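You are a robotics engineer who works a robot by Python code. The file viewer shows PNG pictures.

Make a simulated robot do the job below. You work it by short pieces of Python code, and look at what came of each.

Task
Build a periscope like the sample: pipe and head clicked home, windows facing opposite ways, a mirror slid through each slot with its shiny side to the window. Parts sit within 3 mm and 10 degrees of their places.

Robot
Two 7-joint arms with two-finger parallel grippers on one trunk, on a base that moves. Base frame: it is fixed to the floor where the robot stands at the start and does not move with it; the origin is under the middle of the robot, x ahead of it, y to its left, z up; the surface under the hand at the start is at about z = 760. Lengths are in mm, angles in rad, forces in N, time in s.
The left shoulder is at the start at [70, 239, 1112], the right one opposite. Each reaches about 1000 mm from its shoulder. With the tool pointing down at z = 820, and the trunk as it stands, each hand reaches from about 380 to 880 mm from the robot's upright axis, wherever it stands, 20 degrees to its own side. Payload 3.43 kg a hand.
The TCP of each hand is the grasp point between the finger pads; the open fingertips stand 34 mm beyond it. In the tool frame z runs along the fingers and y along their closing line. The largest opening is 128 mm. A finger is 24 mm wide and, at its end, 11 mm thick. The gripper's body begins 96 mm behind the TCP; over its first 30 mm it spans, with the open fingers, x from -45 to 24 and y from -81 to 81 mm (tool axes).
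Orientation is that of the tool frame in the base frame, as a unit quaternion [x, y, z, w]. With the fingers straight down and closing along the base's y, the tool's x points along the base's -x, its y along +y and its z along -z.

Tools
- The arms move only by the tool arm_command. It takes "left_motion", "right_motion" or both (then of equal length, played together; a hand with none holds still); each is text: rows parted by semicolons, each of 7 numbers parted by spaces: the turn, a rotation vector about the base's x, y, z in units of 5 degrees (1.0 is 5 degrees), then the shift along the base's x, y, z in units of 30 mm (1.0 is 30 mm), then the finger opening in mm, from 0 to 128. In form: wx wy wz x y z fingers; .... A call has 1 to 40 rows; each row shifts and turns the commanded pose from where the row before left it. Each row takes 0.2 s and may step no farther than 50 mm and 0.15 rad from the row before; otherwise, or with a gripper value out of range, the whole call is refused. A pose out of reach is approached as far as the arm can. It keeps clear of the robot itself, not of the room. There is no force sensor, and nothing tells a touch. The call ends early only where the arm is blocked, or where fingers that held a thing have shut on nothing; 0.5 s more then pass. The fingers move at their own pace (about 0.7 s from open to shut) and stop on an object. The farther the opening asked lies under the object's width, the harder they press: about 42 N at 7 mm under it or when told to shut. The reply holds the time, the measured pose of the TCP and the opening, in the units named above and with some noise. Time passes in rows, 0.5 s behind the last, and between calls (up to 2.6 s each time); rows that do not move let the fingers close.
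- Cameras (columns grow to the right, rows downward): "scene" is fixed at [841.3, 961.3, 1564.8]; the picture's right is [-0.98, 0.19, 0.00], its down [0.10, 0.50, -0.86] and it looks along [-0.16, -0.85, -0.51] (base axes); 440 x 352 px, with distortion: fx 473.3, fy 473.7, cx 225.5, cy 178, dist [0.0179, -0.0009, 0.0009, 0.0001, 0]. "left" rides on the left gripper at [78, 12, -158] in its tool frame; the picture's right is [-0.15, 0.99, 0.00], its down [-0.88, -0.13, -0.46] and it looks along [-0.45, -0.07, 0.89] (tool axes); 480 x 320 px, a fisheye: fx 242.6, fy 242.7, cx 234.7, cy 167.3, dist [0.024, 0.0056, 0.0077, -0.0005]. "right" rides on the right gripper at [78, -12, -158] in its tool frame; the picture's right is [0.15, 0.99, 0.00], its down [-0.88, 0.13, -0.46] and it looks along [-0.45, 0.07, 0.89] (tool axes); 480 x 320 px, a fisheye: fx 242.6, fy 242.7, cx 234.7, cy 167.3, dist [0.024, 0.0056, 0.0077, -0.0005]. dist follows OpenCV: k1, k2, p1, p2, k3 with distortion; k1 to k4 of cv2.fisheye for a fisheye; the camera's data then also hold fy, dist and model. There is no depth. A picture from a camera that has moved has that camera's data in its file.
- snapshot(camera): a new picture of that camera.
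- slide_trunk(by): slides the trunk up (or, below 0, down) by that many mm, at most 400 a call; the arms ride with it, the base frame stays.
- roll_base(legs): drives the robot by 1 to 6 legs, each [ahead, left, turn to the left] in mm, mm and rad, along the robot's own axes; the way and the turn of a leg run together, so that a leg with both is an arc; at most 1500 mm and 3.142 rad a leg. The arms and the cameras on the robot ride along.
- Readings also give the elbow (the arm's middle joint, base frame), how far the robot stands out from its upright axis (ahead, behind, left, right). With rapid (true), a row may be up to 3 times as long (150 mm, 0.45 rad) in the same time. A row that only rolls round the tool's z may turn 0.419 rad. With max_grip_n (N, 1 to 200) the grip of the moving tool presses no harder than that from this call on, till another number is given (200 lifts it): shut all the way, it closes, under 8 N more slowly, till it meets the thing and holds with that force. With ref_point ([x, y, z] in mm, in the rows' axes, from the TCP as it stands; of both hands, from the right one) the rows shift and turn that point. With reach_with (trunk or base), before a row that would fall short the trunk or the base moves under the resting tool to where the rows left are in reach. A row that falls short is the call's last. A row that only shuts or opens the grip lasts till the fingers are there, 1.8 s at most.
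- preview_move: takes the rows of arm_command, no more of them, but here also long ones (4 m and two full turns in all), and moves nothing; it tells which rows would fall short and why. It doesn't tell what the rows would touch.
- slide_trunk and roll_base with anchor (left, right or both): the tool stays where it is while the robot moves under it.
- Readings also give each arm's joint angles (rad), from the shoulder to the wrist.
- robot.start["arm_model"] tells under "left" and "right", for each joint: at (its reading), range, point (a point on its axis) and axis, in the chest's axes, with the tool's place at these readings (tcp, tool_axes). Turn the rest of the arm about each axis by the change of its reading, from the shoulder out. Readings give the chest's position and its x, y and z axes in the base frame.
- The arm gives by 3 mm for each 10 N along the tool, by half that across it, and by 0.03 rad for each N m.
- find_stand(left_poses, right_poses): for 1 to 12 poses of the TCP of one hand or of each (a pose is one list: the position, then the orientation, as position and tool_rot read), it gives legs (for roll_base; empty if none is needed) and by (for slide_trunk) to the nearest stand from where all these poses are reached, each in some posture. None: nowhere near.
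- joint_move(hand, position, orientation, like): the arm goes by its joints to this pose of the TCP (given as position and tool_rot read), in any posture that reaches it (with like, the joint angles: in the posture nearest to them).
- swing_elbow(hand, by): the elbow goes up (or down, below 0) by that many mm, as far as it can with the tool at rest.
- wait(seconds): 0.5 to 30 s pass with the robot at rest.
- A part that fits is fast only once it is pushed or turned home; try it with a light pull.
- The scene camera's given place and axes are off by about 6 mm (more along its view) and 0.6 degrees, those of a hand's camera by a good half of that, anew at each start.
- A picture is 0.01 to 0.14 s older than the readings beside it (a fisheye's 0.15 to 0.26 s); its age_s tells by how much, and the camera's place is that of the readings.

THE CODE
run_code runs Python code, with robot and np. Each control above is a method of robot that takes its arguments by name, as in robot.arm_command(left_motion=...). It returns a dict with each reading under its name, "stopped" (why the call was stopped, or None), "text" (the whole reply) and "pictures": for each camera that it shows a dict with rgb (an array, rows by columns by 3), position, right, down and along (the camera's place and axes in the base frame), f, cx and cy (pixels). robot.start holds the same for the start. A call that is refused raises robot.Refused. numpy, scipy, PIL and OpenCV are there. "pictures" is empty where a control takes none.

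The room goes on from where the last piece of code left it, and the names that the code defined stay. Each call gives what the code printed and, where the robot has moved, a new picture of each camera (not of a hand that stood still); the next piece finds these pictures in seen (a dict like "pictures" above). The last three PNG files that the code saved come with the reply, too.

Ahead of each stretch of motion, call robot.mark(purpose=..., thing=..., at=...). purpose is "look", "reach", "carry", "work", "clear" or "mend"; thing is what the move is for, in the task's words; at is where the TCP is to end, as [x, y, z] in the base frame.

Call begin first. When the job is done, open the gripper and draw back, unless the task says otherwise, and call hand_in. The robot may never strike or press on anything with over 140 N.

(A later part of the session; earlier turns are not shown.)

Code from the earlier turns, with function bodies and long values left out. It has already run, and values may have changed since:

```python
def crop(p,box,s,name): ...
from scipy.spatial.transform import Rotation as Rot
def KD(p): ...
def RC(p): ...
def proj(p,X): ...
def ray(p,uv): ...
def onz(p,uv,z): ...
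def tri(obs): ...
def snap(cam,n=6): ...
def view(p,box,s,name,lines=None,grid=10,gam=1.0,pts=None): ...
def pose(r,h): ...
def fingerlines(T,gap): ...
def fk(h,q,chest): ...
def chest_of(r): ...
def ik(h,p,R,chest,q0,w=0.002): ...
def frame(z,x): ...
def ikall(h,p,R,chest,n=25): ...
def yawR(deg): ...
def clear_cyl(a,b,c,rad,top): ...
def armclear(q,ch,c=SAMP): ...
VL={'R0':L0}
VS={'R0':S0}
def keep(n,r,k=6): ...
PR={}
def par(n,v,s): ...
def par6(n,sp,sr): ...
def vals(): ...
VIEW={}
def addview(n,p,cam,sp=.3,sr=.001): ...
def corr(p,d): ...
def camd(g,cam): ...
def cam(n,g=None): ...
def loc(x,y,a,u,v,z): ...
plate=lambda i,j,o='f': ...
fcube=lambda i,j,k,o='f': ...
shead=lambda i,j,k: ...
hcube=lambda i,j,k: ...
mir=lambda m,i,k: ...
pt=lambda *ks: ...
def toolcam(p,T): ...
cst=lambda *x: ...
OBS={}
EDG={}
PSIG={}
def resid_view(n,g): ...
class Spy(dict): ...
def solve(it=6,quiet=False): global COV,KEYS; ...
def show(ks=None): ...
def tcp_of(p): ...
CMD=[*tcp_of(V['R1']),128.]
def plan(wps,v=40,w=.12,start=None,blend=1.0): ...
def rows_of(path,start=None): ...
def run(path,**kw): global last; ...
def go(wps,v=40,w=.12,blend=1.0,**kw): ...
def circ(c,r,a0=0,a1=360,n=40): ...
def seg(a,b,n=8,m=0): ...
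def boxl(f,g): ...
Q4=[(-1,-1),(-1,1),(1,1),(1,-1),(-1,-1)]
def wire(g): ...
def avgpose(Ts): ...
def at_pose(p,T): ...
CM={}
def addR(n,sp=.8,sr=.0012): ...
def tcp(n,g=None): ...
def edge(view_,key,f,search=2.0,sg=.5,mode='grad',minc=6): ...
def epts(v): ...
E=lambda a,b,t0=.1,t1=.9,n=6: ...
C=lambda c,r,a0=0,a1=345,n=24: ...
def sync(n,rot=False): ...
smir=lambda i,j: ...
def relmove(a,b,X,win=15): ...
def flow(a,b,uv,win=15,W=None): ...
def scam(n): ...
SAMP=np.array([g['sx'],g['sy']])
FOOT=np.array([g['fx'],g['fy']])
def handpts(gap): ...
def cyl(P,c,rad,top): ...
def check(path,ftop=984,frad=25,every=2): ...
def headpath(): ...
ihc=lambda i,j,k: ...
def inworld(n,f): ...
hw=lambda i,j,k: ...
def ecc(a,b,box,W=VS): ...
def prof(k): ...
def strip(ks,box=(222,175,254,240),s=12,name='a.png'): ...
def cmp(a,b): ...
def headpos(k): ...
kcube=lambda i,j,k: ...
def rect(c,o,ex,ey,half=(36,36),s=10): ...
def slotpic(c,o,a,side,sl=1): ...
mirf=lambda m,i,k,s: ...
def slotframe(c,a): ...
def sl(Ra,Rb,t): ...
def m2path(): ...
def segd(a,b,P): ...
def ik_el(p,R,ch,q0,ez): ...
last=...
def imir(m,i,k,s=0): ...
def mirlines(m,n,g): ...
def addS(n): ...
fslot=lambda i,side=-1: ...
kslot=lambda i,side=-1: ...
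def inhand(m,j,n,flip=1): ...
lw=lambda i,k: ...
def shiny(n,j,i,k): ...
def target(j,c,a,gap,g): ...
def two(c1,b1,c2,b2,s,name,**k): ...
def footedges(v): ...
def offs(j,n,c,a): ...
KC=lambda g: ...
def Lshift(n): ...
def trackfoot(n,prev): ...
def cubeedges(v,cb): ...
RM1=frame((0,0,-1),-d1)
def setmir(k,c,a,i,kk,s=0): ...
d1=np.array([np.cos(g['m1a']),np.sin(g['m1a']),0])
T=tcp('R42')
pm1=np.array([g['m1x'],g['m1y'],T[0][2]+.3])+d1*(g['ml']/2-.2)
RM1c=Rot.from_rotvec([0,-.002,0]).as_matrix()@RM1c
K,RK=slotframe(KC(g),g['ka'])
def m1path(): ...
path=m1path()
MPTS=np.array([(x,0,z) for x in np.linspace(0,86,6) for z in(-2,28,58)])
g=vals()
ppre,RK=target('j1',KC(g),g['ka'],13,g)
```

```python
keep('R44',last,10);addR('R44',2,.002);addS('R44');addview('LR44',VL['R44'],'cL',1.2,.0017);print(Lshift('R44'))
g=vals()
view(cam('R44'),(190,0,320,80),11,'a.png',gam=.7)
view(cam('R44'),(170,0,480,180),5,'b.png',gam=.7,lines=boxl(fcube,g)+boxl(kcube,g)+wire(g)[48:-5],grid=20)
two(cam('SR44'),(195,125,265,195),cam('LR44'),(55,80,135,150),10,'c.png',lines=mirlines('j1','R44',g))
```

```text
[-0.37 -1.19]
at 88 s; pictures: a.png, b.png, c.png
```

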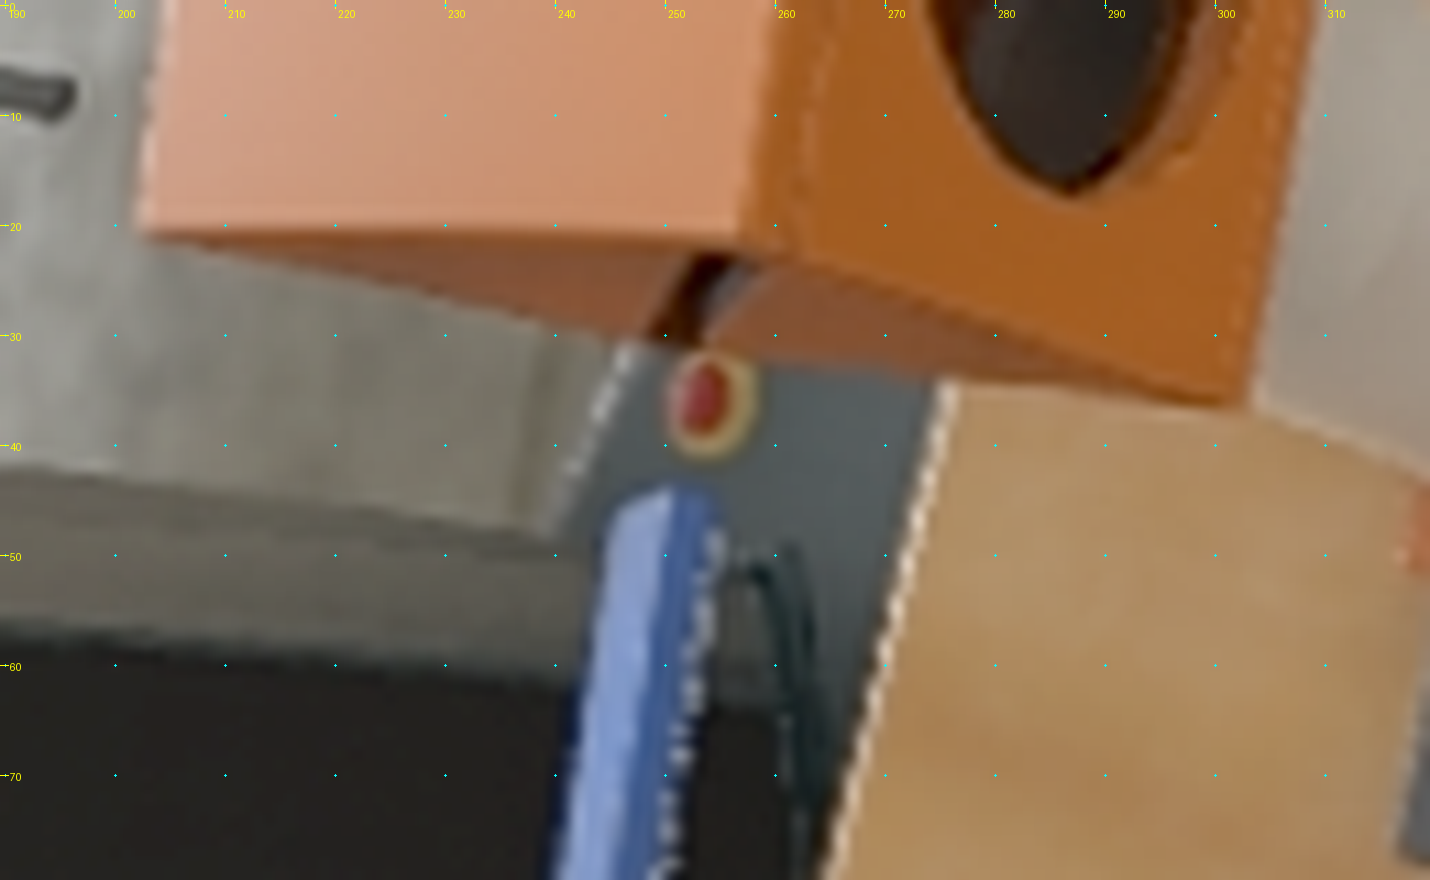

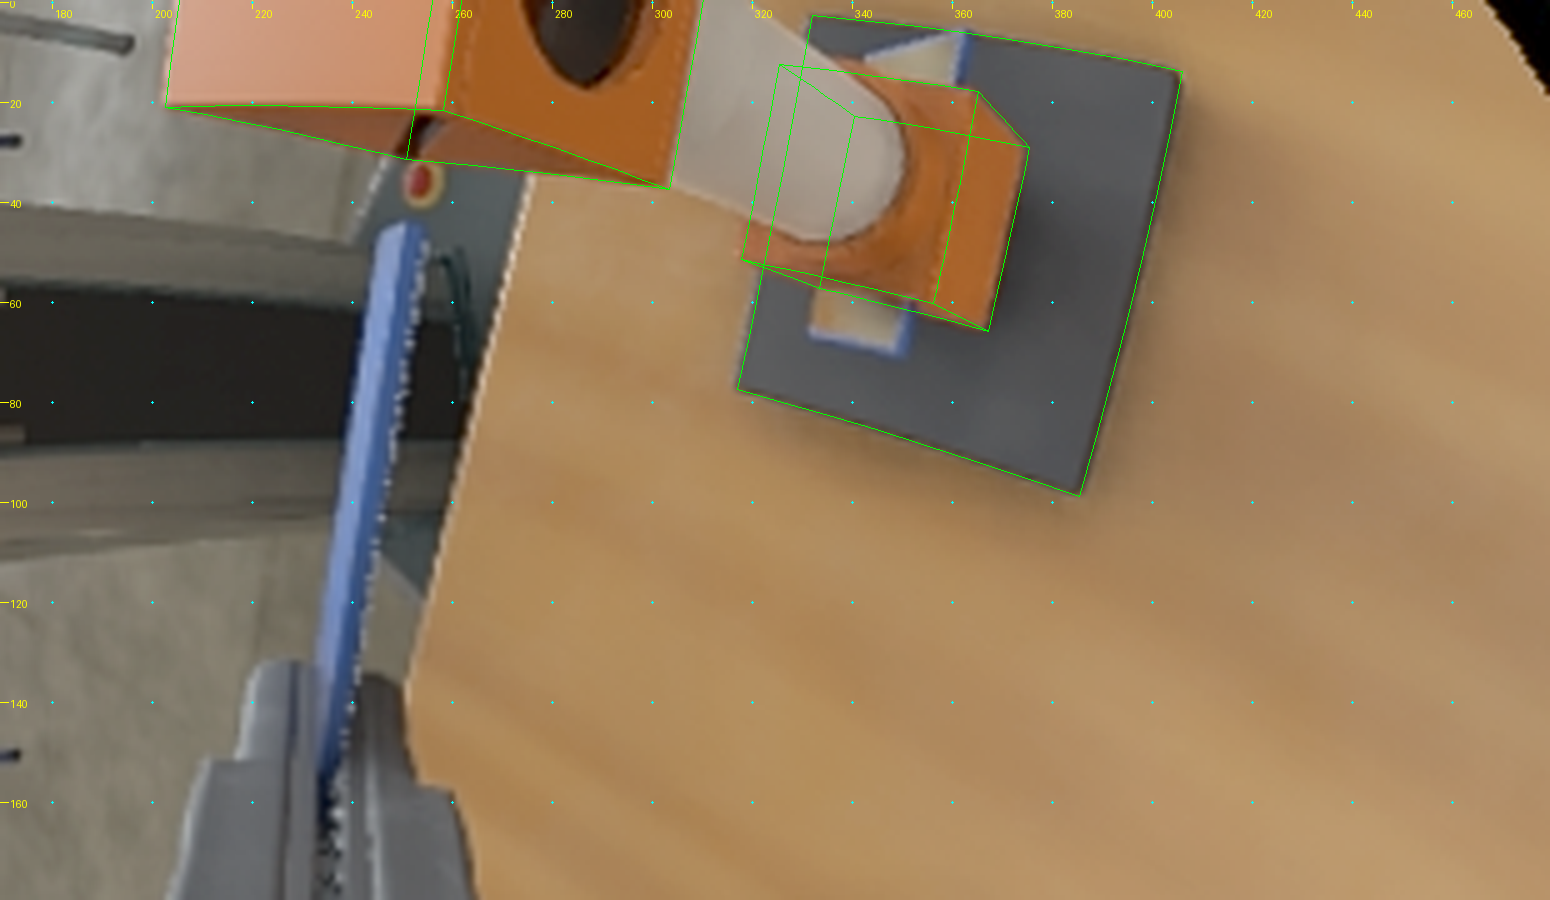

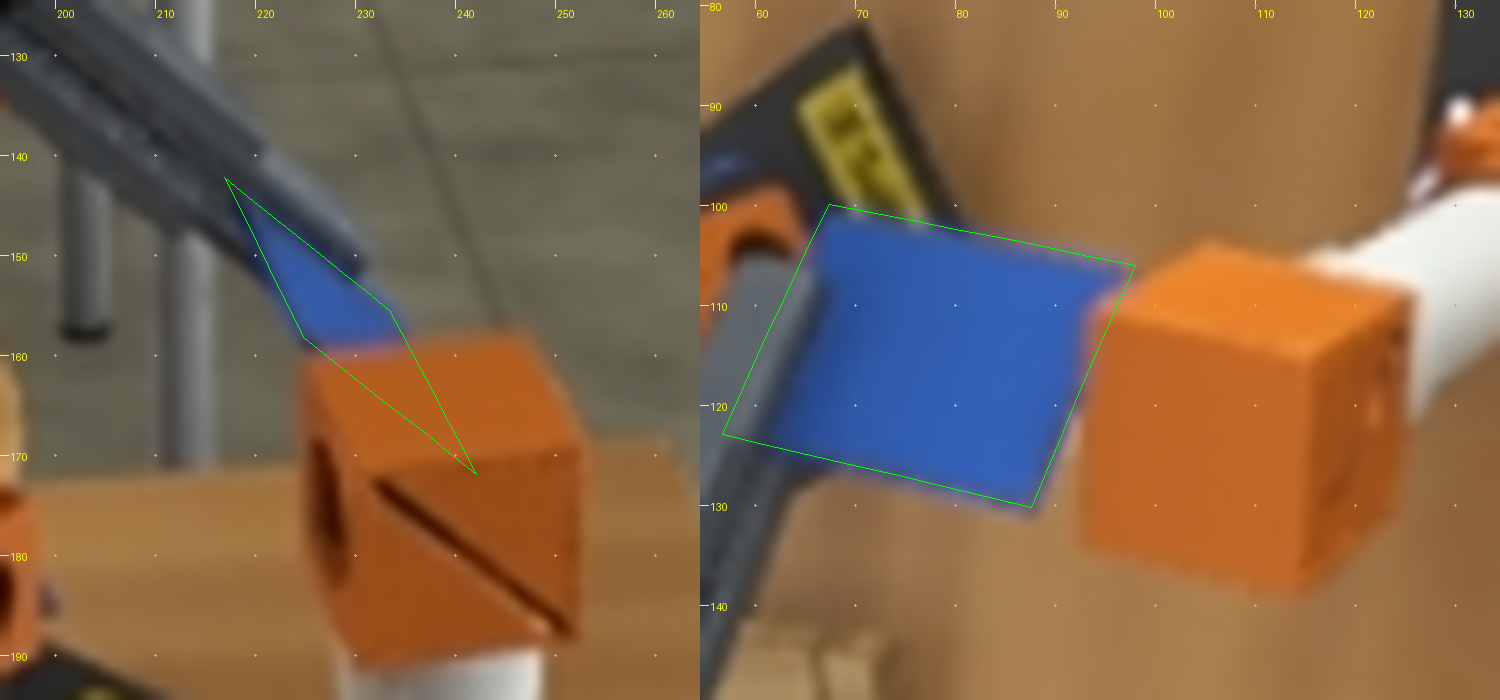

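```python
def Lshift(n):
    d=ecc('R31',n,(155,108,172,126),VL);OBS['L'+n]=[(f,tuple(np.array(u)+d)) for f,u in OBS['LR31']];return d
print(Lshift('R44'))
OBS['R44']=[(kcube(-1,-1,1),(201.7,21)),(kcube(1,-1,-1),(303,37)),(kcube(1,-1,1),(256.6,21.7)),(plate(-1,-1),(317,77.5)),(plate(1,-1),(384.5,98.3)),(plate(1,1),(405,13.7)),(fcube(1,-1,-1),(367.3,65.4)),(fcube(1,1,-1),(375,28.7))]
OBS['TR44']=[(imir('j1',1,1),(252.5,43.4)),(imir('j1',1,-1,-1),(244.9,46))];PSIG['TR44']=.5
def headedges(v):
    cb=kcube
    edge(v,'c1',E(cb(-1,-1,1),cb(-1,-1,-1),.15,.7),1.5);edge(v,'c2',E(cb(1,-1,-1),cb(-1,-1,-1),.1,.75),1.5);edge(v,'c3',E(cb(1,-1,-1),cb(1,1,-1),.04,.4,6),1.5);edge(v,'c4',E(cb(-1,-1,1),cb(-1,1,1),.03,.22,5),1.5,minc=3)
    edge(v,'c5',E(cb(1,-1,1),cb(1,-1,-1),.15,.7,5),1.5);edge(v,'c6',E(cb(1,-1,1),cb(-1,-1,1),.15,.8,6),1.5)
    edge(v,'p1',E(plate(-1,-1),plate(1,-1)),1.5,.7);edge(v,'f1',E(fcube(1,-1,-1),fcube(1,1,-1)),1.5)
bw=lambda n,i,k,s:inworld(n,imir('j1',i,k,s))
solve(2,True)
for it in range(2):
    headedges('R44')
    edge('LR44','a',E(bw('R44',1,1,0),bw('R44',-1,1,0),.1,.7,6),1.5,.35);edge('LR44','b',E(bw('R44',1,-1,-1),bw('R44',-1,-1,-1),.12,.5,5),1.5,.35)
    edge('LR44','k1',E(kcube(-1,-1,1),kcube(-1,-1,-1),.5,.9,3),1.2,.35);edge('LR44','k2',E(kcube(1,-1,1),kcube(1,1,1)),1.2,.35);edge('LR44','k3',E(kcube(-1,-1,-1),kcube(-1,1,-1),.1,.35,3),1.2,.35)
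    edge('TR44','m',E(imir('j1',1,1,-1),imir('j1',-1,1,-1),.05,.6,8),1.2,.4);edge('TR44','m2',E(imir('j1',1,-1,-1),imir('j1',-1,-1,-1),.05,.7,8),1.5,.4)
    solve(2,it==0)
o=offs('j1','R44',KC,'ka');show('j1x j1y j1z j1a j1b j1c kx ky ka kz');g=vals();print(tcp('R44')[0],CMD[0],Rot.from_matrix(tcp('R44')[1]@CMD[1].T).as_rotvec()*1e3)
T=tcp('R44');K,RS=slotframe(KC(g),g['ka']);adv=RS[:,0]*(-27-o[0,0])
view(cam('R44'),(232,15,272,55),22,'c.png',gam=.7,grid=5,lines=[np.array([T[1]@imir('j1',1,k,s)(g)+T[0]+a for k,s in Q4]) for a in(0*adv,adv)])
view(cam('LR44'),(55,90,135,150),12,'b.png',lines=boxl(kcube,g)+mirlines('j1','R44',g),pts=epts('LR44'))
```

```text
[0.29 0.15]
{'S': 0.46, 'L0': 0.62, 'R0': 0.81, 'R1': 0.71, 'L1': 0.68, 'TR': 1.14, 'TL': 0.93, 'R2': 0.7, 'R3': 0.64, 'R4': 0.58, 'TR4': 0.83, 'R9': 0.97, 'R10': 0.63, 'R11': 0.59, 'R12': 0.62, 'TR12': 0.89, 'SR12': 0.67, 'R13': 0.52, 'R14': 0.5, 'R27': 0.56, 'R28': 0.38, 'R29': 0.51, 'R30': 0.59, 'TR30': 0.77, 'R31': 0.65, 'TR31': 1.28, 'SR31': 0.4, 'LR31': 0.5, 'R32': 0.92, 'TR32': 1.08, 'LR32': 0.52, 'R33': 0.68, 'LR33': 0.56, 'R34': 0.84, 'R35': 0.77, 'R36': 0.83, 'R36b': 0.84, 'R37': 0.86, 'R38': 0.46, 'R39': 0.55, 'R41': 0.2, 'R40': 0.36, 'R42': 0.16, 'R43': 0.93, 'R44': 0.46, 'TR44': 0.64, 'LR44': 0.46}
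[[ -40.49   -0.1    -2.97    0.29    0.19    0.39]
 [ -40.58   -0.81   -2.97    0.3     0.2     0.39]
 [-126.36    0.06   -3.08    0.36    0.36    0.46]
 [-126.44   -0.65   -3.09    0.37    0.35    0.46]
 [ -83.47   -0.38   -3.03    0.29    0.2     0.4 ]]
j1x 42.0±0.3; j1y -0.0559±0.1482; j1z 26.4±0.5; j1a 0.0089±0.0024; j1b -0.0010±0.0028; j1c -0.0019±0.0039; kx 629.2±0.3; ky 45.3±0.3; ka 0.0410±0.0030; kz 1038.3±0.5
[ 655.03  -79.26 1032.37] [ 653.    -79.17 1030.43] [-0.8   2.85  1.61]
at 88 s; pictures: c.png, b.png
```

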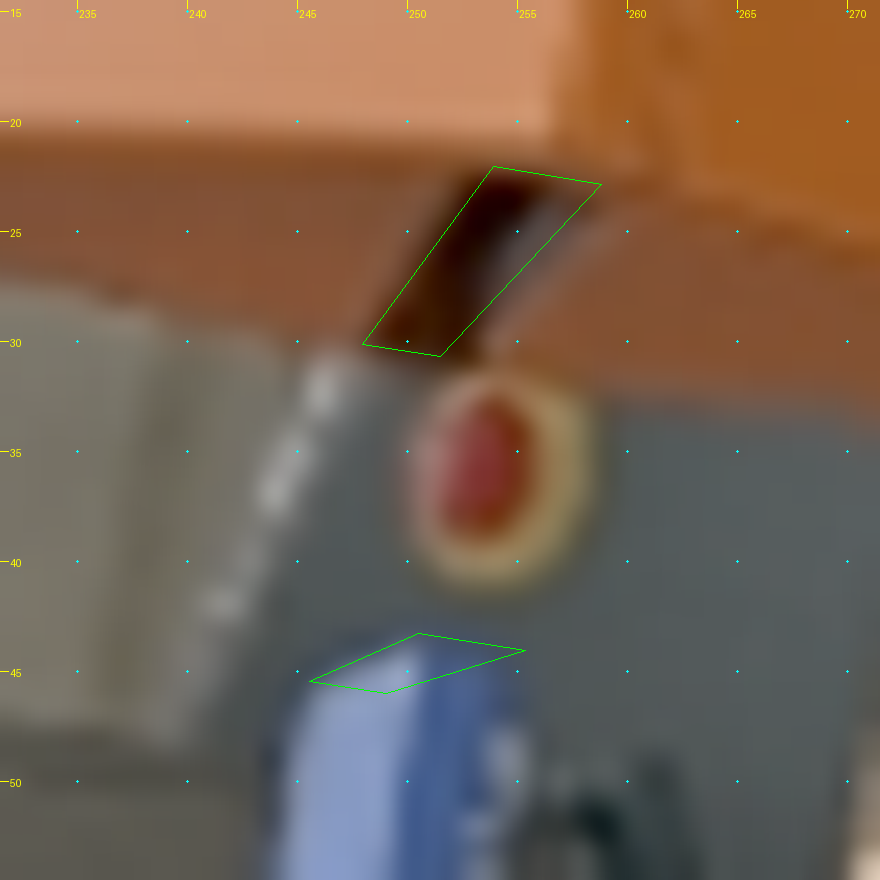

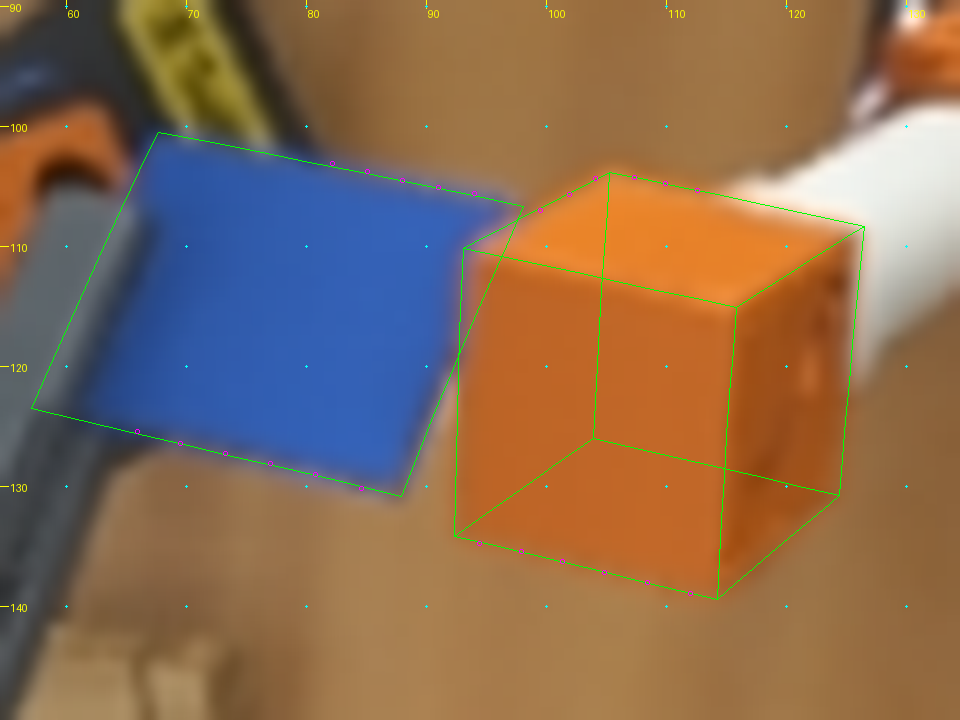

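```python
def adjust(n,j,dv,rv):
    """shift the held mirror's centre by dv and turn it by rv (slot axes), from the last command"""
    g=vals();c=CMD[0]+CMD[1]@[g[j+'x'],g[j+'y'],g[j+'z']];dR=Rot.from_rotvec(RS@np.array(rv,float)).as_matrix()
    return c+RS@np.array(dv,float)+dR@(CMD[0]-c),dR@CMD[1],0
sync('R44')
robot.mark(purpose='work',thing='second mirror',at=(CMD[0]-RS@o[4]).tolist())
r=run([adjust('R44','j1',d,[-.011*k,0,0]) for d,k in(([3,.1,2.2],.8),([6.5,.15,3],1),([9.5,.15,3],1),([11.5,.15,3],1))])
```

```text
t 88.8 stopped None | cmd [ 652.33  -67.86 1030.34] read-cmd [-1.63 -0.94 -0.54] mrad [4.59 2.98 2.64] gap 2.1
   q [1.607, 0.644, -2.176, 1.573, -0.761, 1.318, -0.592] elbow [722.8, -334.9, 1387.5] chest [133.1, -85.8, 1390.8]
at 89 s; pictures: scene, right
```

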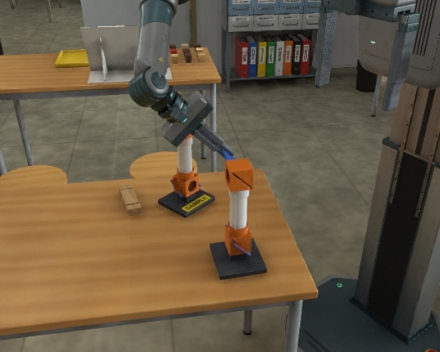

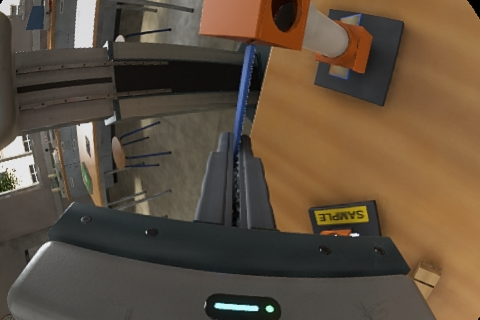

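```python
def trackhead(n,prev,side=True,pic=True):
    keep(n,last,8);addR(n,2,.002);addS(n);addview('L'+n,VL[n],'cL',1.2,.0017);Lshift(n)
    # start from the previous fit plus the commanded step
    g=vals();Tp=tcp(prev);T0=(Tp[0]+CM[n][0]-CMS[prev][0],CM[n][1]@CMS[prev][1].T@Tp[1]);c0=VIEW[n][0];c1=at_pose(c0,T0)
    d=np.r_[RC(c0).T@(c1['position']-c0['position']),Rot.from_matrix(RC(c0).T@RC(c1)).as_rotvec()]
    for i in range(6): PR[f'v{n}_{i}'][0]=float(d[i])
    for it in range(3):
        sr=(3,1.5,1.5)[it];cb=kcube;g=vals();gap=-(slotframe(KC(g),g['ka'])[1].T@(cam(n)['position']-KC(g)))[0]-27
        if gap>2: edge(n,'c1',E(cb(-1,-1,1),cb(-1,-1,-1),.15,.7),sr);edge(n,'c2',E(cb(1,-1,-1),cb(-1,-1,-1),.1,.75),sr)
        else: EDG.pop(n+'c1',0);EDG.pop(n+'c2',0);edge(n,'c5',E(cb(1,-1,1),cb(1,-1,-1),.35,.9,5),sr);edge(n,'c6',E(cb(1,-1,1),cb(-1,-1,1),.4,.9,6),sr)
        e=min(.9,.4+max(0,20-gap)/54)
        edge(n,'c3',E(cb(1,-1,-1),cb(1,1,-1),.04,e,7),sr);edge(n,'c4',E(cb(-1,-1,1),cb(-1,1,1),.03,e-.18,7),sr,minc=3)
        edge(n,'p1',E(plate(-1,-1),plate(1,-1)),sr,.7);edge(n,'f1',E(fcube(1,-1,-1),fcube(1,1,-1)),sr)
        if it and side:
            L='L'+n
            edge(L,'a',E(bw(n,1,1,0),bw(n,-1,1,0),.2,.7,6),1.5,.35);edge(L,'b',E(bw(n,1,-1,-1),bw(n,-1,-1,-1),.35,.65,5),1.5,.35)
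            edge(L,'k2',E(kcube(1,-1,1),kcube(1,1,1)),1.2,.35);edge(L,'k3',E(kcube(-1,-1,-1),kcube(-1,1,-1),.1,.35,3),1.2,.35)
        solve(1,True)
    CMS[n]=[np.copy(c) for c in CMD]
    print('in hand',flow('R44',n,[(237,140)],9).tolist(),'head in scene',ecc('R41',n,(226,166,255,196)))
    if pic: view(cam(n),(232,25,272,65),20,'c.png',gam=.7,grid=5)
    return offs('j1',n,KC,'ka')
CMS={'R44':[tcp('R44')[0],RK]}
o=trackhead('R45','R44')
```

```text
in hand [[0.1474456787109375, -0.4072113037109375]] head in scene [ 0.01 -0.  ]
[[ -29.94    0.09    0.2     0.32    0.19    0.37]
 [ -29.81    0.11    0.2     0.31    0.2     0.37]
 [-115.81    0.62    0.38    0.38    0.36    0.44]
 [-115.68    0.64    0.38    0.37    0.36    0.44]
 [ -72.81    0.37    0.29    0.31    0.2     0.38]]
at 89 s; pictures: c.png
```

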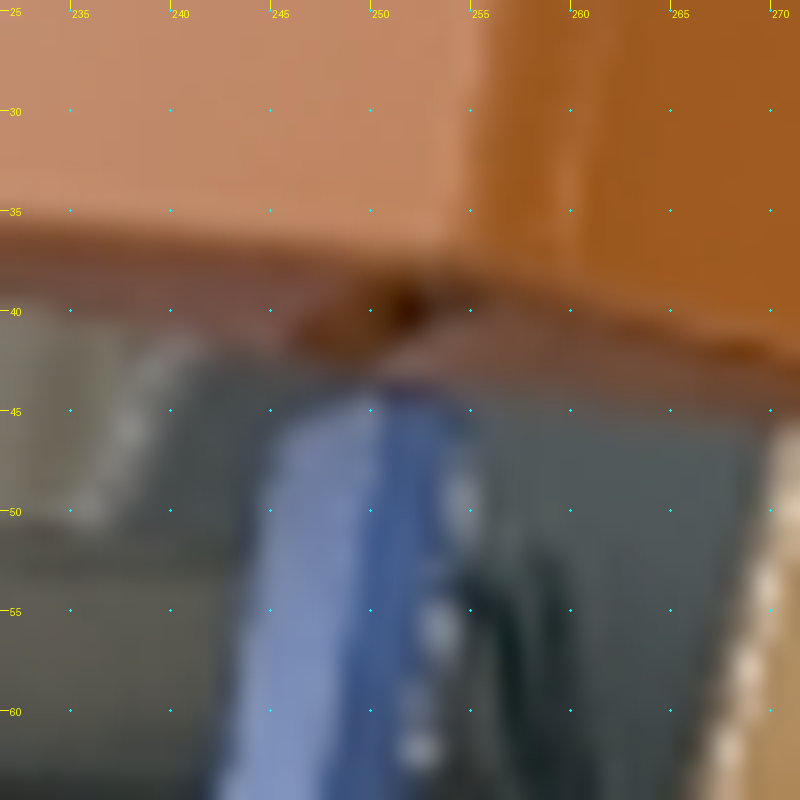

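```python
r=run([adjust('R45','j1',d,[0,0,.003*k]) for d,k in(([2.7,-.3,0],1),([5,-.3,0],1))])
o=trackhead('R46','R45')
```

```text
t 89.6 stopped None | cmd [ 651.83  -62.88 1030.64] read-cmd [-0.23 -0.52  0.46] mrad [6.71 3.06 4.76] gap 2.1
   q [1.606, 0.635, -2.173, 1.567, -0.759, 1.318, -0.588] elbow [717.4, -331.0, 1385.3] chest [133.1, -85.7, 1390.8]
in hand [[0.1472625732421875, -0.355926513671875]] head in scene [ 0.01 -0.  ]
[[ -26.42   -0.09    0.3     0.32    0.19    0.36]
 [ -26.34   -0.1     0.3     0.32    0.2     0.36]
 [-112.29    0.58    0.43    0.38    0.35    0.42]
 [-112.2     0.57    0.43    0.37    0.35    0.42]
 [ -69.31    0.24    0.36    0.31    0.2     0.36]]
at 90 s; pictures: scene, right, c.png
```

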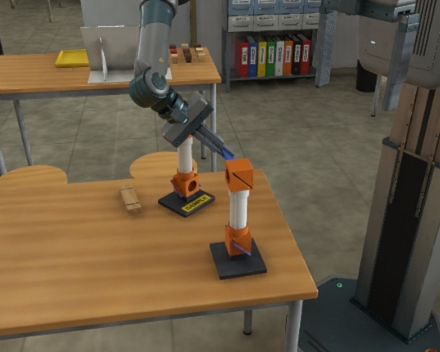

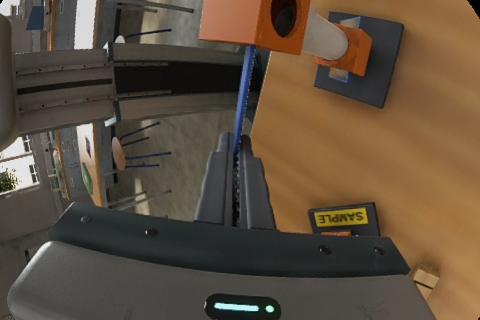

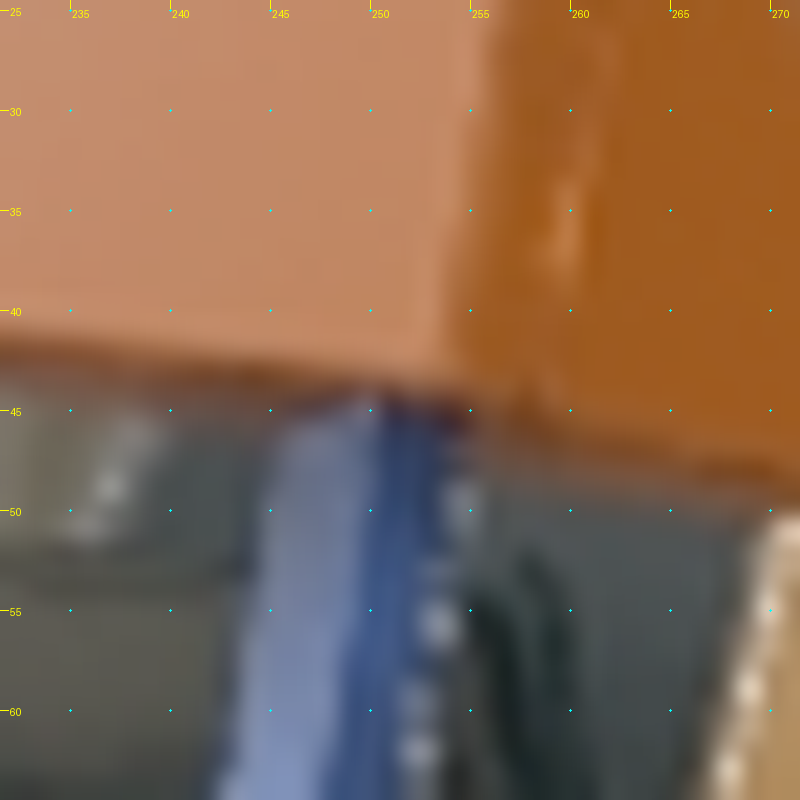

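```python
r=run([adjust('R46','j1',[2,0,0],[0,0,0])])
o=trackhead('R47','R46')
```

```text
t 91.8 stopped None | cmd [ 651.75  -60.88 1030.64] read-cmd [-1.05 -0.82 -0.24] mrad [2.48 3.52 1.92] gap 2.1
   q [1.63, 0.621, -2.206, 1.567, -0.733, 1.306, -0.599] elbow [720.2, -322.5, 1391.6] chest [133.0, -86.0, 1387.2]
in hand [[0.03497314453125, -0.06207275390625]] head in scene [0.01 0.  ]
[[ -22.26    0.12   -0.14    0.29    0.18    0.35]
 [ -22.37    0.16   -0.14    0.31    0.2     0.35]
 [-108.12    0.58   -0.31    0.35    0.34    0.4 ]
 [-108.24    0.62   -0.31    0.37    0.33    0.4 ]
 [ -65.25    0.37   -0.23    0.3     0.19    0.34]]
at 92 s; pictures: scene, c.png
```

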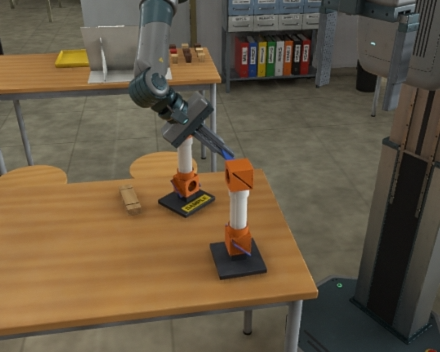

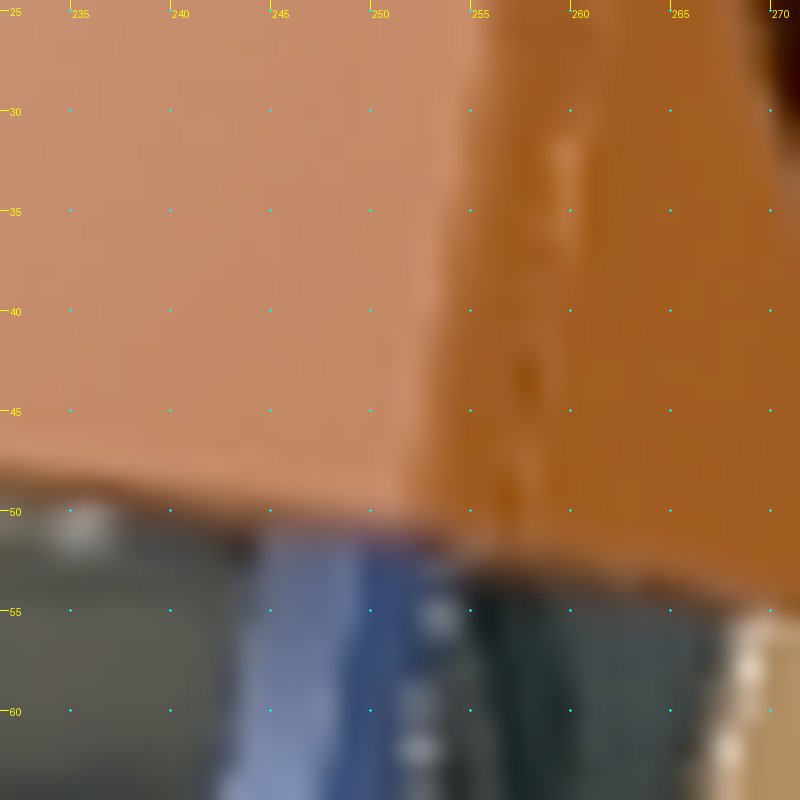

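```python
r=run([adjust('R47','j1',[s,-.3*s/43,.5*s/43],[0,0,.003*s/43]) for s in(4,11,19,27,34,39.5,43)])
o=trackhead('R48','R47',side=False,pic=False);g=vals()
view(cam('R48'),(170,0,420,180),5,'b.png',gam=.7,lines=boxl(kcube,g),pts=epts('R48'),grid=20)
```

```text
t 93.7 stopped None | cmd [ 649.33  -17.94 1030.59] read-cmd [-1.73 -1.26 -0.19] mrad [0.18 1.68 4.32] gap 1.8
   q [1.607, 0.536, -2.169, 1.504, -0.709, 1.311, -0.562] elbow [723.1, -289.1, 1383.0] chest [132.9, -86.0, 1387.2]
in hand [[-0.058258056640625, -1.6024017333984375]] head in scene [0.37 0.35]
[[ 18.94  -0.     0.51   0.32   0.19   0.55]
 [ 18.72   0.05   0.51   0.33   0.2    0.55]
 [-66.93   0.1    0.2    0.37   0.3    0.58]
 [-67.14   0.16   0.2    0.38   0.3    0.58]
 [-24.1    0.08   0.35   0.32   0.15   0.54]]
at 94 s; pictures: scene, right, b.png
```

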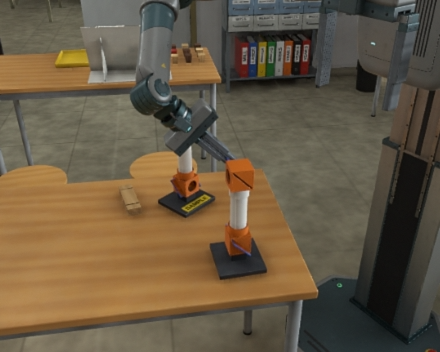

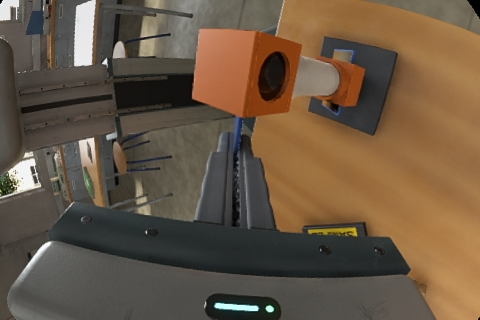

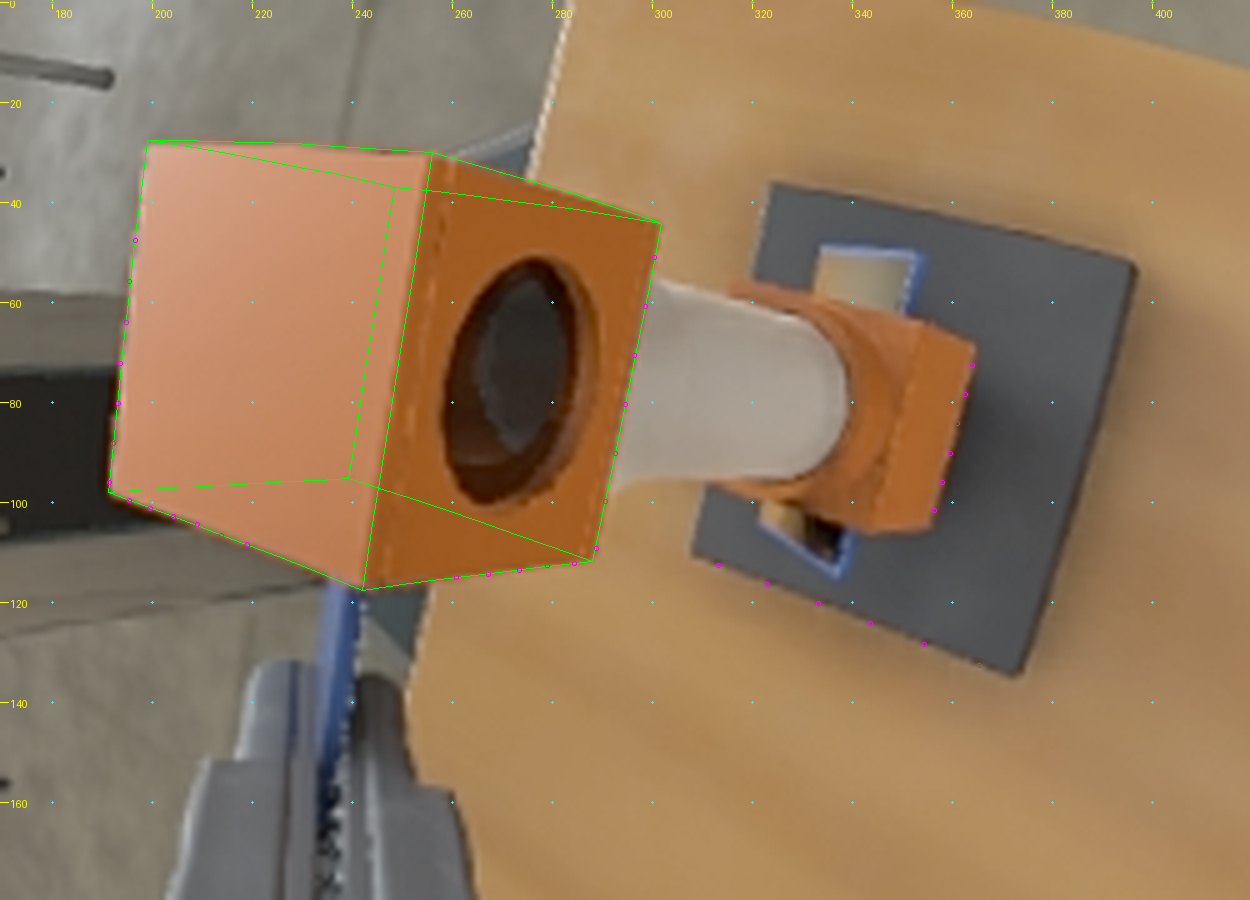

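```python
def hchk(n):
    headpos(n);print(' right edge',ecc('R41',n,(243,154,258,195)),'slot',ecc('R41',n,(231,170,251,190)),'collar',ecc('R41',n,(224,190,252,204)))
hchk('R47');hchk('R48')
strip(('R41','R47','R48'),(218,150,260,210),11)
```

```text
R47 top 159.92 bottom 191.56 left 223.97 pipe centre 238.22 237.98
 right edge [-0.04  0.03] slot [-0.17 -0.06] collar [ 0.04 -0.06]
R48 top 160.77 bottom 191.70 left 224.29 pipe centre 238.46 238.08
 right edge [0.26 0.37] slot [0.36 0.36] collar [0.28 0.37]
at 94 s; pictures: a.png
```

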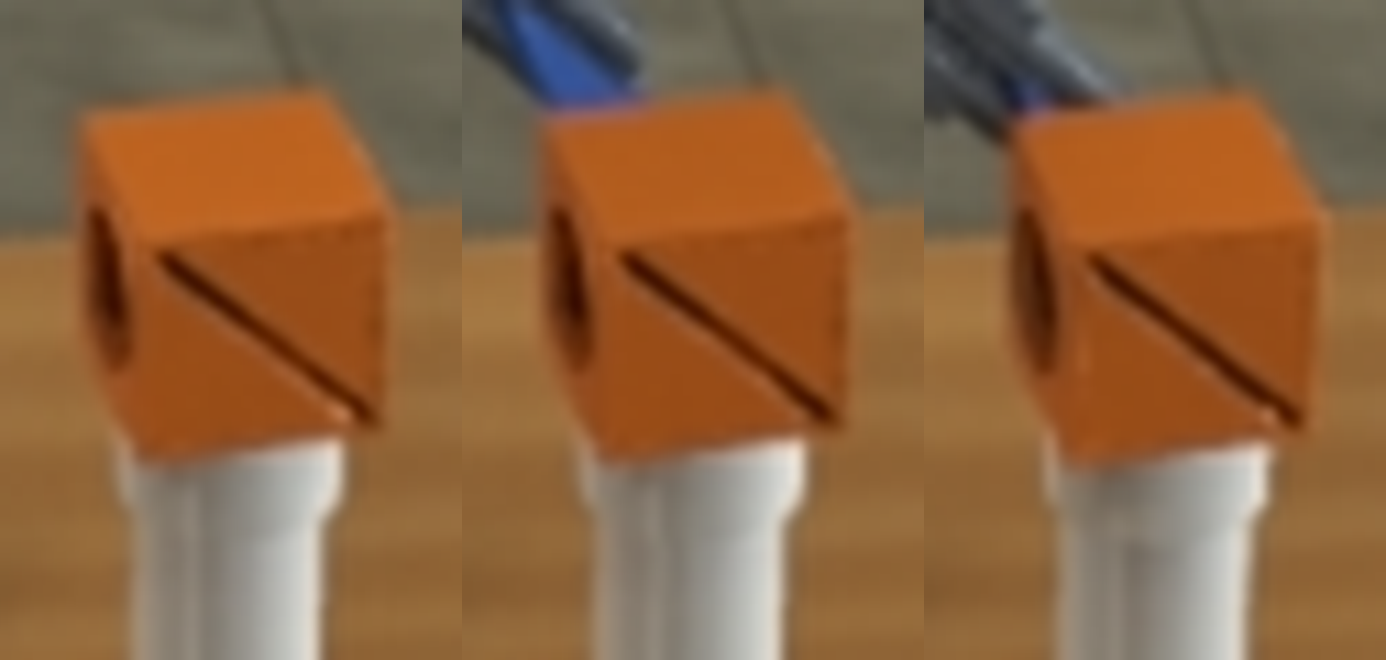

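```python
keep('R48b',last,12);hchk('R48b')
print('foot',ecc('R41','R48b',(222,232,254,258)),'plate',ecc('R41','R48b',(210,258,270,282)),ecc('R47','R48b',(222,232,254,258)),ecc('R47','R48b',(210,258,270,282)))
for n in('R45','R46','R47','R48','R48b'):
    print(n,'left cam: head',ecc('R44',n,(103,118,128,143),VL),'head top corner',ecc('R44',n,(108,108,122,122),VL),'plate',ecc('R44',n,(155,108,172,126),VL),'foot',ecc('R44',n,(132,85,158,116),VL),'label',ecc('R44',n,(62,80,76,96),VL))
print(flow('R48','R48b',[(199,28),(301,44),(288,111),(373,134),(397,52)],11))
```

```text
R48b top 160.77 bottom 191.73 left 224.28 pipe centre 238.48 238.08
 right edge [0.25 0.37] slot [0.36 0.36] collar [0.28 0.38]
foot [-0.   -0.02] plate [0.02 0.04] [0.02 0.03] [ 0.05 -0.  ]
R45 left cam: head [-0.08  0.01] head top corner [ 0.01 -0.1 ] plate [-0.04 -0.06] foot [ 0.02 -0.05] label [-0.04 -0.09]
R46 left cam: head [-0.1   0.02] head top corner [-0.04 -0.1 ] plate [-0.07 -0.04] foot [-0.   -0.03] label [-0.05 -0.08]
R47 left cam: head [-0.15  0.04] head top corner [-0.19 -0.04] plate [-0.11 -0.02] foot [-0.01 -0.05] label [-0.05 -0.05]
R48 left cam: head [0.12 0.04] head top corner [ 0.13 -0.01] plate [-0.08 -0.01] foot [-0.02 -0.03] label [-0.06 -0.04]
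R48b left cam: head [0.12 0.03] head top corner [ 0.13 -0.01] plate [-0.08 -0.01] foot [-0.02 -0.03] label [-0.06 -0.04]
[[-0.01 -0.01]
 [ 0.01  0.01]
 [ 0.   -0.01]
 [ 0.01 -0.01]
 [-0.01  0.  ]]
at 94 s; pictures: none, as the robot has not moved
```

```python
for k in('R10','R14','R18','R22','R41','R47','R48b'): prof(k)
def headshift(n,ref='R41'):
    g=vals();rows=[];rhs=[];names=[]
    SE=[('Stop',E(kcube(1,-1,1),kcube(-1,-1,1),.62,.92,6)),('Stopr',E(kcube(-1,-1,1),kcube(-1,1,1),.15,.8,6)),('Sright',E(kcube(-1,1,1),kcube(-1,1,-1),.2,.7,6)),('Sbot',E(kcube(1,1,-1),kcube(-1,1,-1),.15,.65,8)),('Sleft',E(kcube(1,-1,1),kcube(1,-1,-1),.15,.35,4))]
    LE=[('Lfar',E(kcube(1,-1,1),kcube(1,1,1),.2,.9,8)),('Lnear',E(kcube(-1,-1,-1),kcube(-1,1,-1),.55,.9,6)),('Lleft',E(kcube(-1,1,-1),kcube(1,1,-1),.1,.5,6)),('Lv',E(kcube(1,1,1),kcube(1,1,-1),.2,.8,5))]
    def meas(W,base,k,f,d):
        p=cam(base);p['rgb']=W[k]['rgb'];p['cx']=p['cx']+d[0];p['cy']=p['cy']+d[1];VIEW['tmp']=(p,'cZ');edge('tmp','e',f,1.5,minc=2);e=EDG.pop('tmpe');VIEW.pop('tmp')
        X=e[1](vals());r=((e[2]-proj(p,X))*e[3]).sum(1).mean();J=[((proj(p,X+dx)-proj(p,X))*e[3]).sum(1).mean() for dx in np.eye(3)];return r,J
    for W,base,Es,box in((VS,'S',SE,(210,258,270,282)),(VL,'LR44',LE,(155,108,172,126))):
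        dn,dr=ecc('R44',n,box,W),ecc('R44',ref,box,W)
        for nm,f in Es:
            a,J=meas(W,base,n,f,dn);b,_=meas(W,base,ref,f,dr);rows.append(J);rhs.append(a-b);names.append(nm)
    x=np.linalg.lstsq(np.array(rows),np.array(rhs),rcond=None)[0];print(n,'head shift',x,'px',np.array(rhs),'res',np.array(rows)@x-rhs)
par6('cZ',1e-3,1e-6)
for n in('R31','R39','R44','R47','R48','R48b'): headshift(n)
```

```text
R10 L [4.73 4.61 4.49 4.44 4.42 4.42 4.26 4.01 3.79 3.7  3.69 3.67] R [5.93 5.99 5.99 5.96 5.92 5.91 5.8  5.6  5.35 5.11 5.   4.94]
R14 L [2.19 2.53 2.84 3.29 3.89 4.15 4.16 3.95 3.72 3.66 3.66 3.68] R [5.33 5.64 6.04 6.18 6.11 5.92 5.78 5.57 5.32 5.07 4.96 4.92]
R18 L [2.17 2.48 2.84 3.31 3.88 4.12 4.11 3.92 3.71 3.62 3.63 3.64] R [5.29 5.64 6.13 6.21 6.16 6.   5.86 5.69 5.39 5.08 4.97 4.92]
R22 L [2.22 2.5  2.81 3.27 3.87 4.12 4.05 3.89 3.68 3.6  3.6  3.6 ] R [5.25 5.52 6.02 6.23 6.22 6.03 5.88 5.69 5.39 5.09 4.96 4.9 ]
R41 L [2.28 2.56 2.85 3.25 3.75 4.04 4.07 3.93 3.7  3.6  3.58 3.56] R [1.7  2.69 4.48 5.48 5.86 5.9  5.84 5.68 5.4  5.11 4.98 4.91]
R47 L [2.25 2.53 2.86 3.22 3.74 4.02 4.05 3.88 3.68 3.57 3.54 3.54] R [1.64 2.82 4.64 5.53 5.88 5.93 5.86 5.67 5.41 5.11 4.96 4.91]
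R48b L [2.37 2.58 2.78 3.08 3.42 3.73 3.82 3.72 3.53 3.47 3.51 3.52] R [1.67 2.26 4.   5.41 5.86 5.96 5.94 5.85 5.57 5.31 5.19 5.16]
R31 head shift [0.34 1.16 0.96] px [ 0.05 -0.07 -0.08  0.05 -0.02  1.01 -0.03 -0.2   0.38] res [-0.17  0.03  0.1  -0.13  0.08 -0.64  0.34 -0.11  0.12]
R39 head shift [-0.35 -0.49 -0.1 ] px [-0.02 -0.13 -0.12 -0.04 -0.12  0.08 -0.25  0.1  -0.44] res [-0.05  0.01  0.02 -0.04  0.02 -0.25  0.08  0.08  0.17]
R44 head shift [0.11 0.36 0.38] px [ 0.03 -0.07 -0.03 -0.06  0.03  0.25  0.07 -0.02  0.16] res [-0.1   0.04  0.04  0.01 -0.01 -0.11  0.04 -0.06 -0.  ]
R47 head shift [0.04 0.18 0.32] px [ 0.05 -0.08 -0.07 -0.06 -0.02  0.29  0.08 -0.02 -0.04] res [-0.13  0.04  0.06 -0.01  0.03 -0.2  -0.01 -0.    0.12]
R48 head shift [-0.52  1.11  0.35] px [ 0.28 -0.22 -0.58  0.34 -0.55  0.3  -0.03 -0.18  0.1 ] res [-0.18 -0.04  0.24 -0.2   0.24 -0.42 -0.12 -0.22  0.14]
R48b head shift [-0.53  1.14  0.41] px [ 0.27 -0.25 -0.57  0.35 -0.58  0.33 -0.03 -0.18  0.1 ] res [-0.18 -0.02  0.21 -0.22  0.27 -0.44 -0.12 -0.23  0.15]
at 94 s; pictures: none, as the robot has not moved
```

```python
for k in('R48p1','R48f1'): EDG.pop(k,0)
r=run([adjust('R48','j1',[s,0,-.2],[0,0,0]) for s in(3,5.5,8)])
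o=trackhead('R49','R48',side=False,pic=False);hchk('R49');headshift('R49')
strip(('R41','R48','R49'),(218,150,260,210),11)
```

```text
t 94.8 stopped None | cmd [ 649.14   -9.94 1030.73] read-cmd [-0.34 -0.86 -0.13] mrad [-1.75  6.11  3.53] gap 1.8
   q [1.602, 0.52, -2.164, 1.487, -0.705, 1.316, -0.56] elbow [722.2, -278.5, 1381.2] chest [132.9, -86.2, 1387.2]
in hand [[-0.1344146728515625, -1.7412567138671875]] head in scene [-0.04  0.03]
[[ 26.69   0.2    0.04   0.34   0.19   0.55]
 [ 26.39   0.09   0.04   0.34   0.2    0.55]
 [-59.18   0.22  -0.38   0.38   0.3    0.58]
 [-59.47   0.11  -0.38   0.39   0.29   0.58]
 [-16.39   0.16  -0.17   0.33   0.15   0.54]]
R49 top 159.43 bottom 191.58 left 224.11 pipe centre 238.25 237.96
 right edge [-0.04  0.03] slot [-0.43 -0.07] collar [-0. -0.]
R49 head shift [0.23 0.32 0.43] px [-0.02 -0.05  0.05 -0.11  0.18  0.36 -0.01 -0.07  0.16] res [-0.08  0.06  0.01  0.03 -0.1  -0.17  0.18  0.01  0.02]
at 95 s; pictures: scene, right, a.png
```

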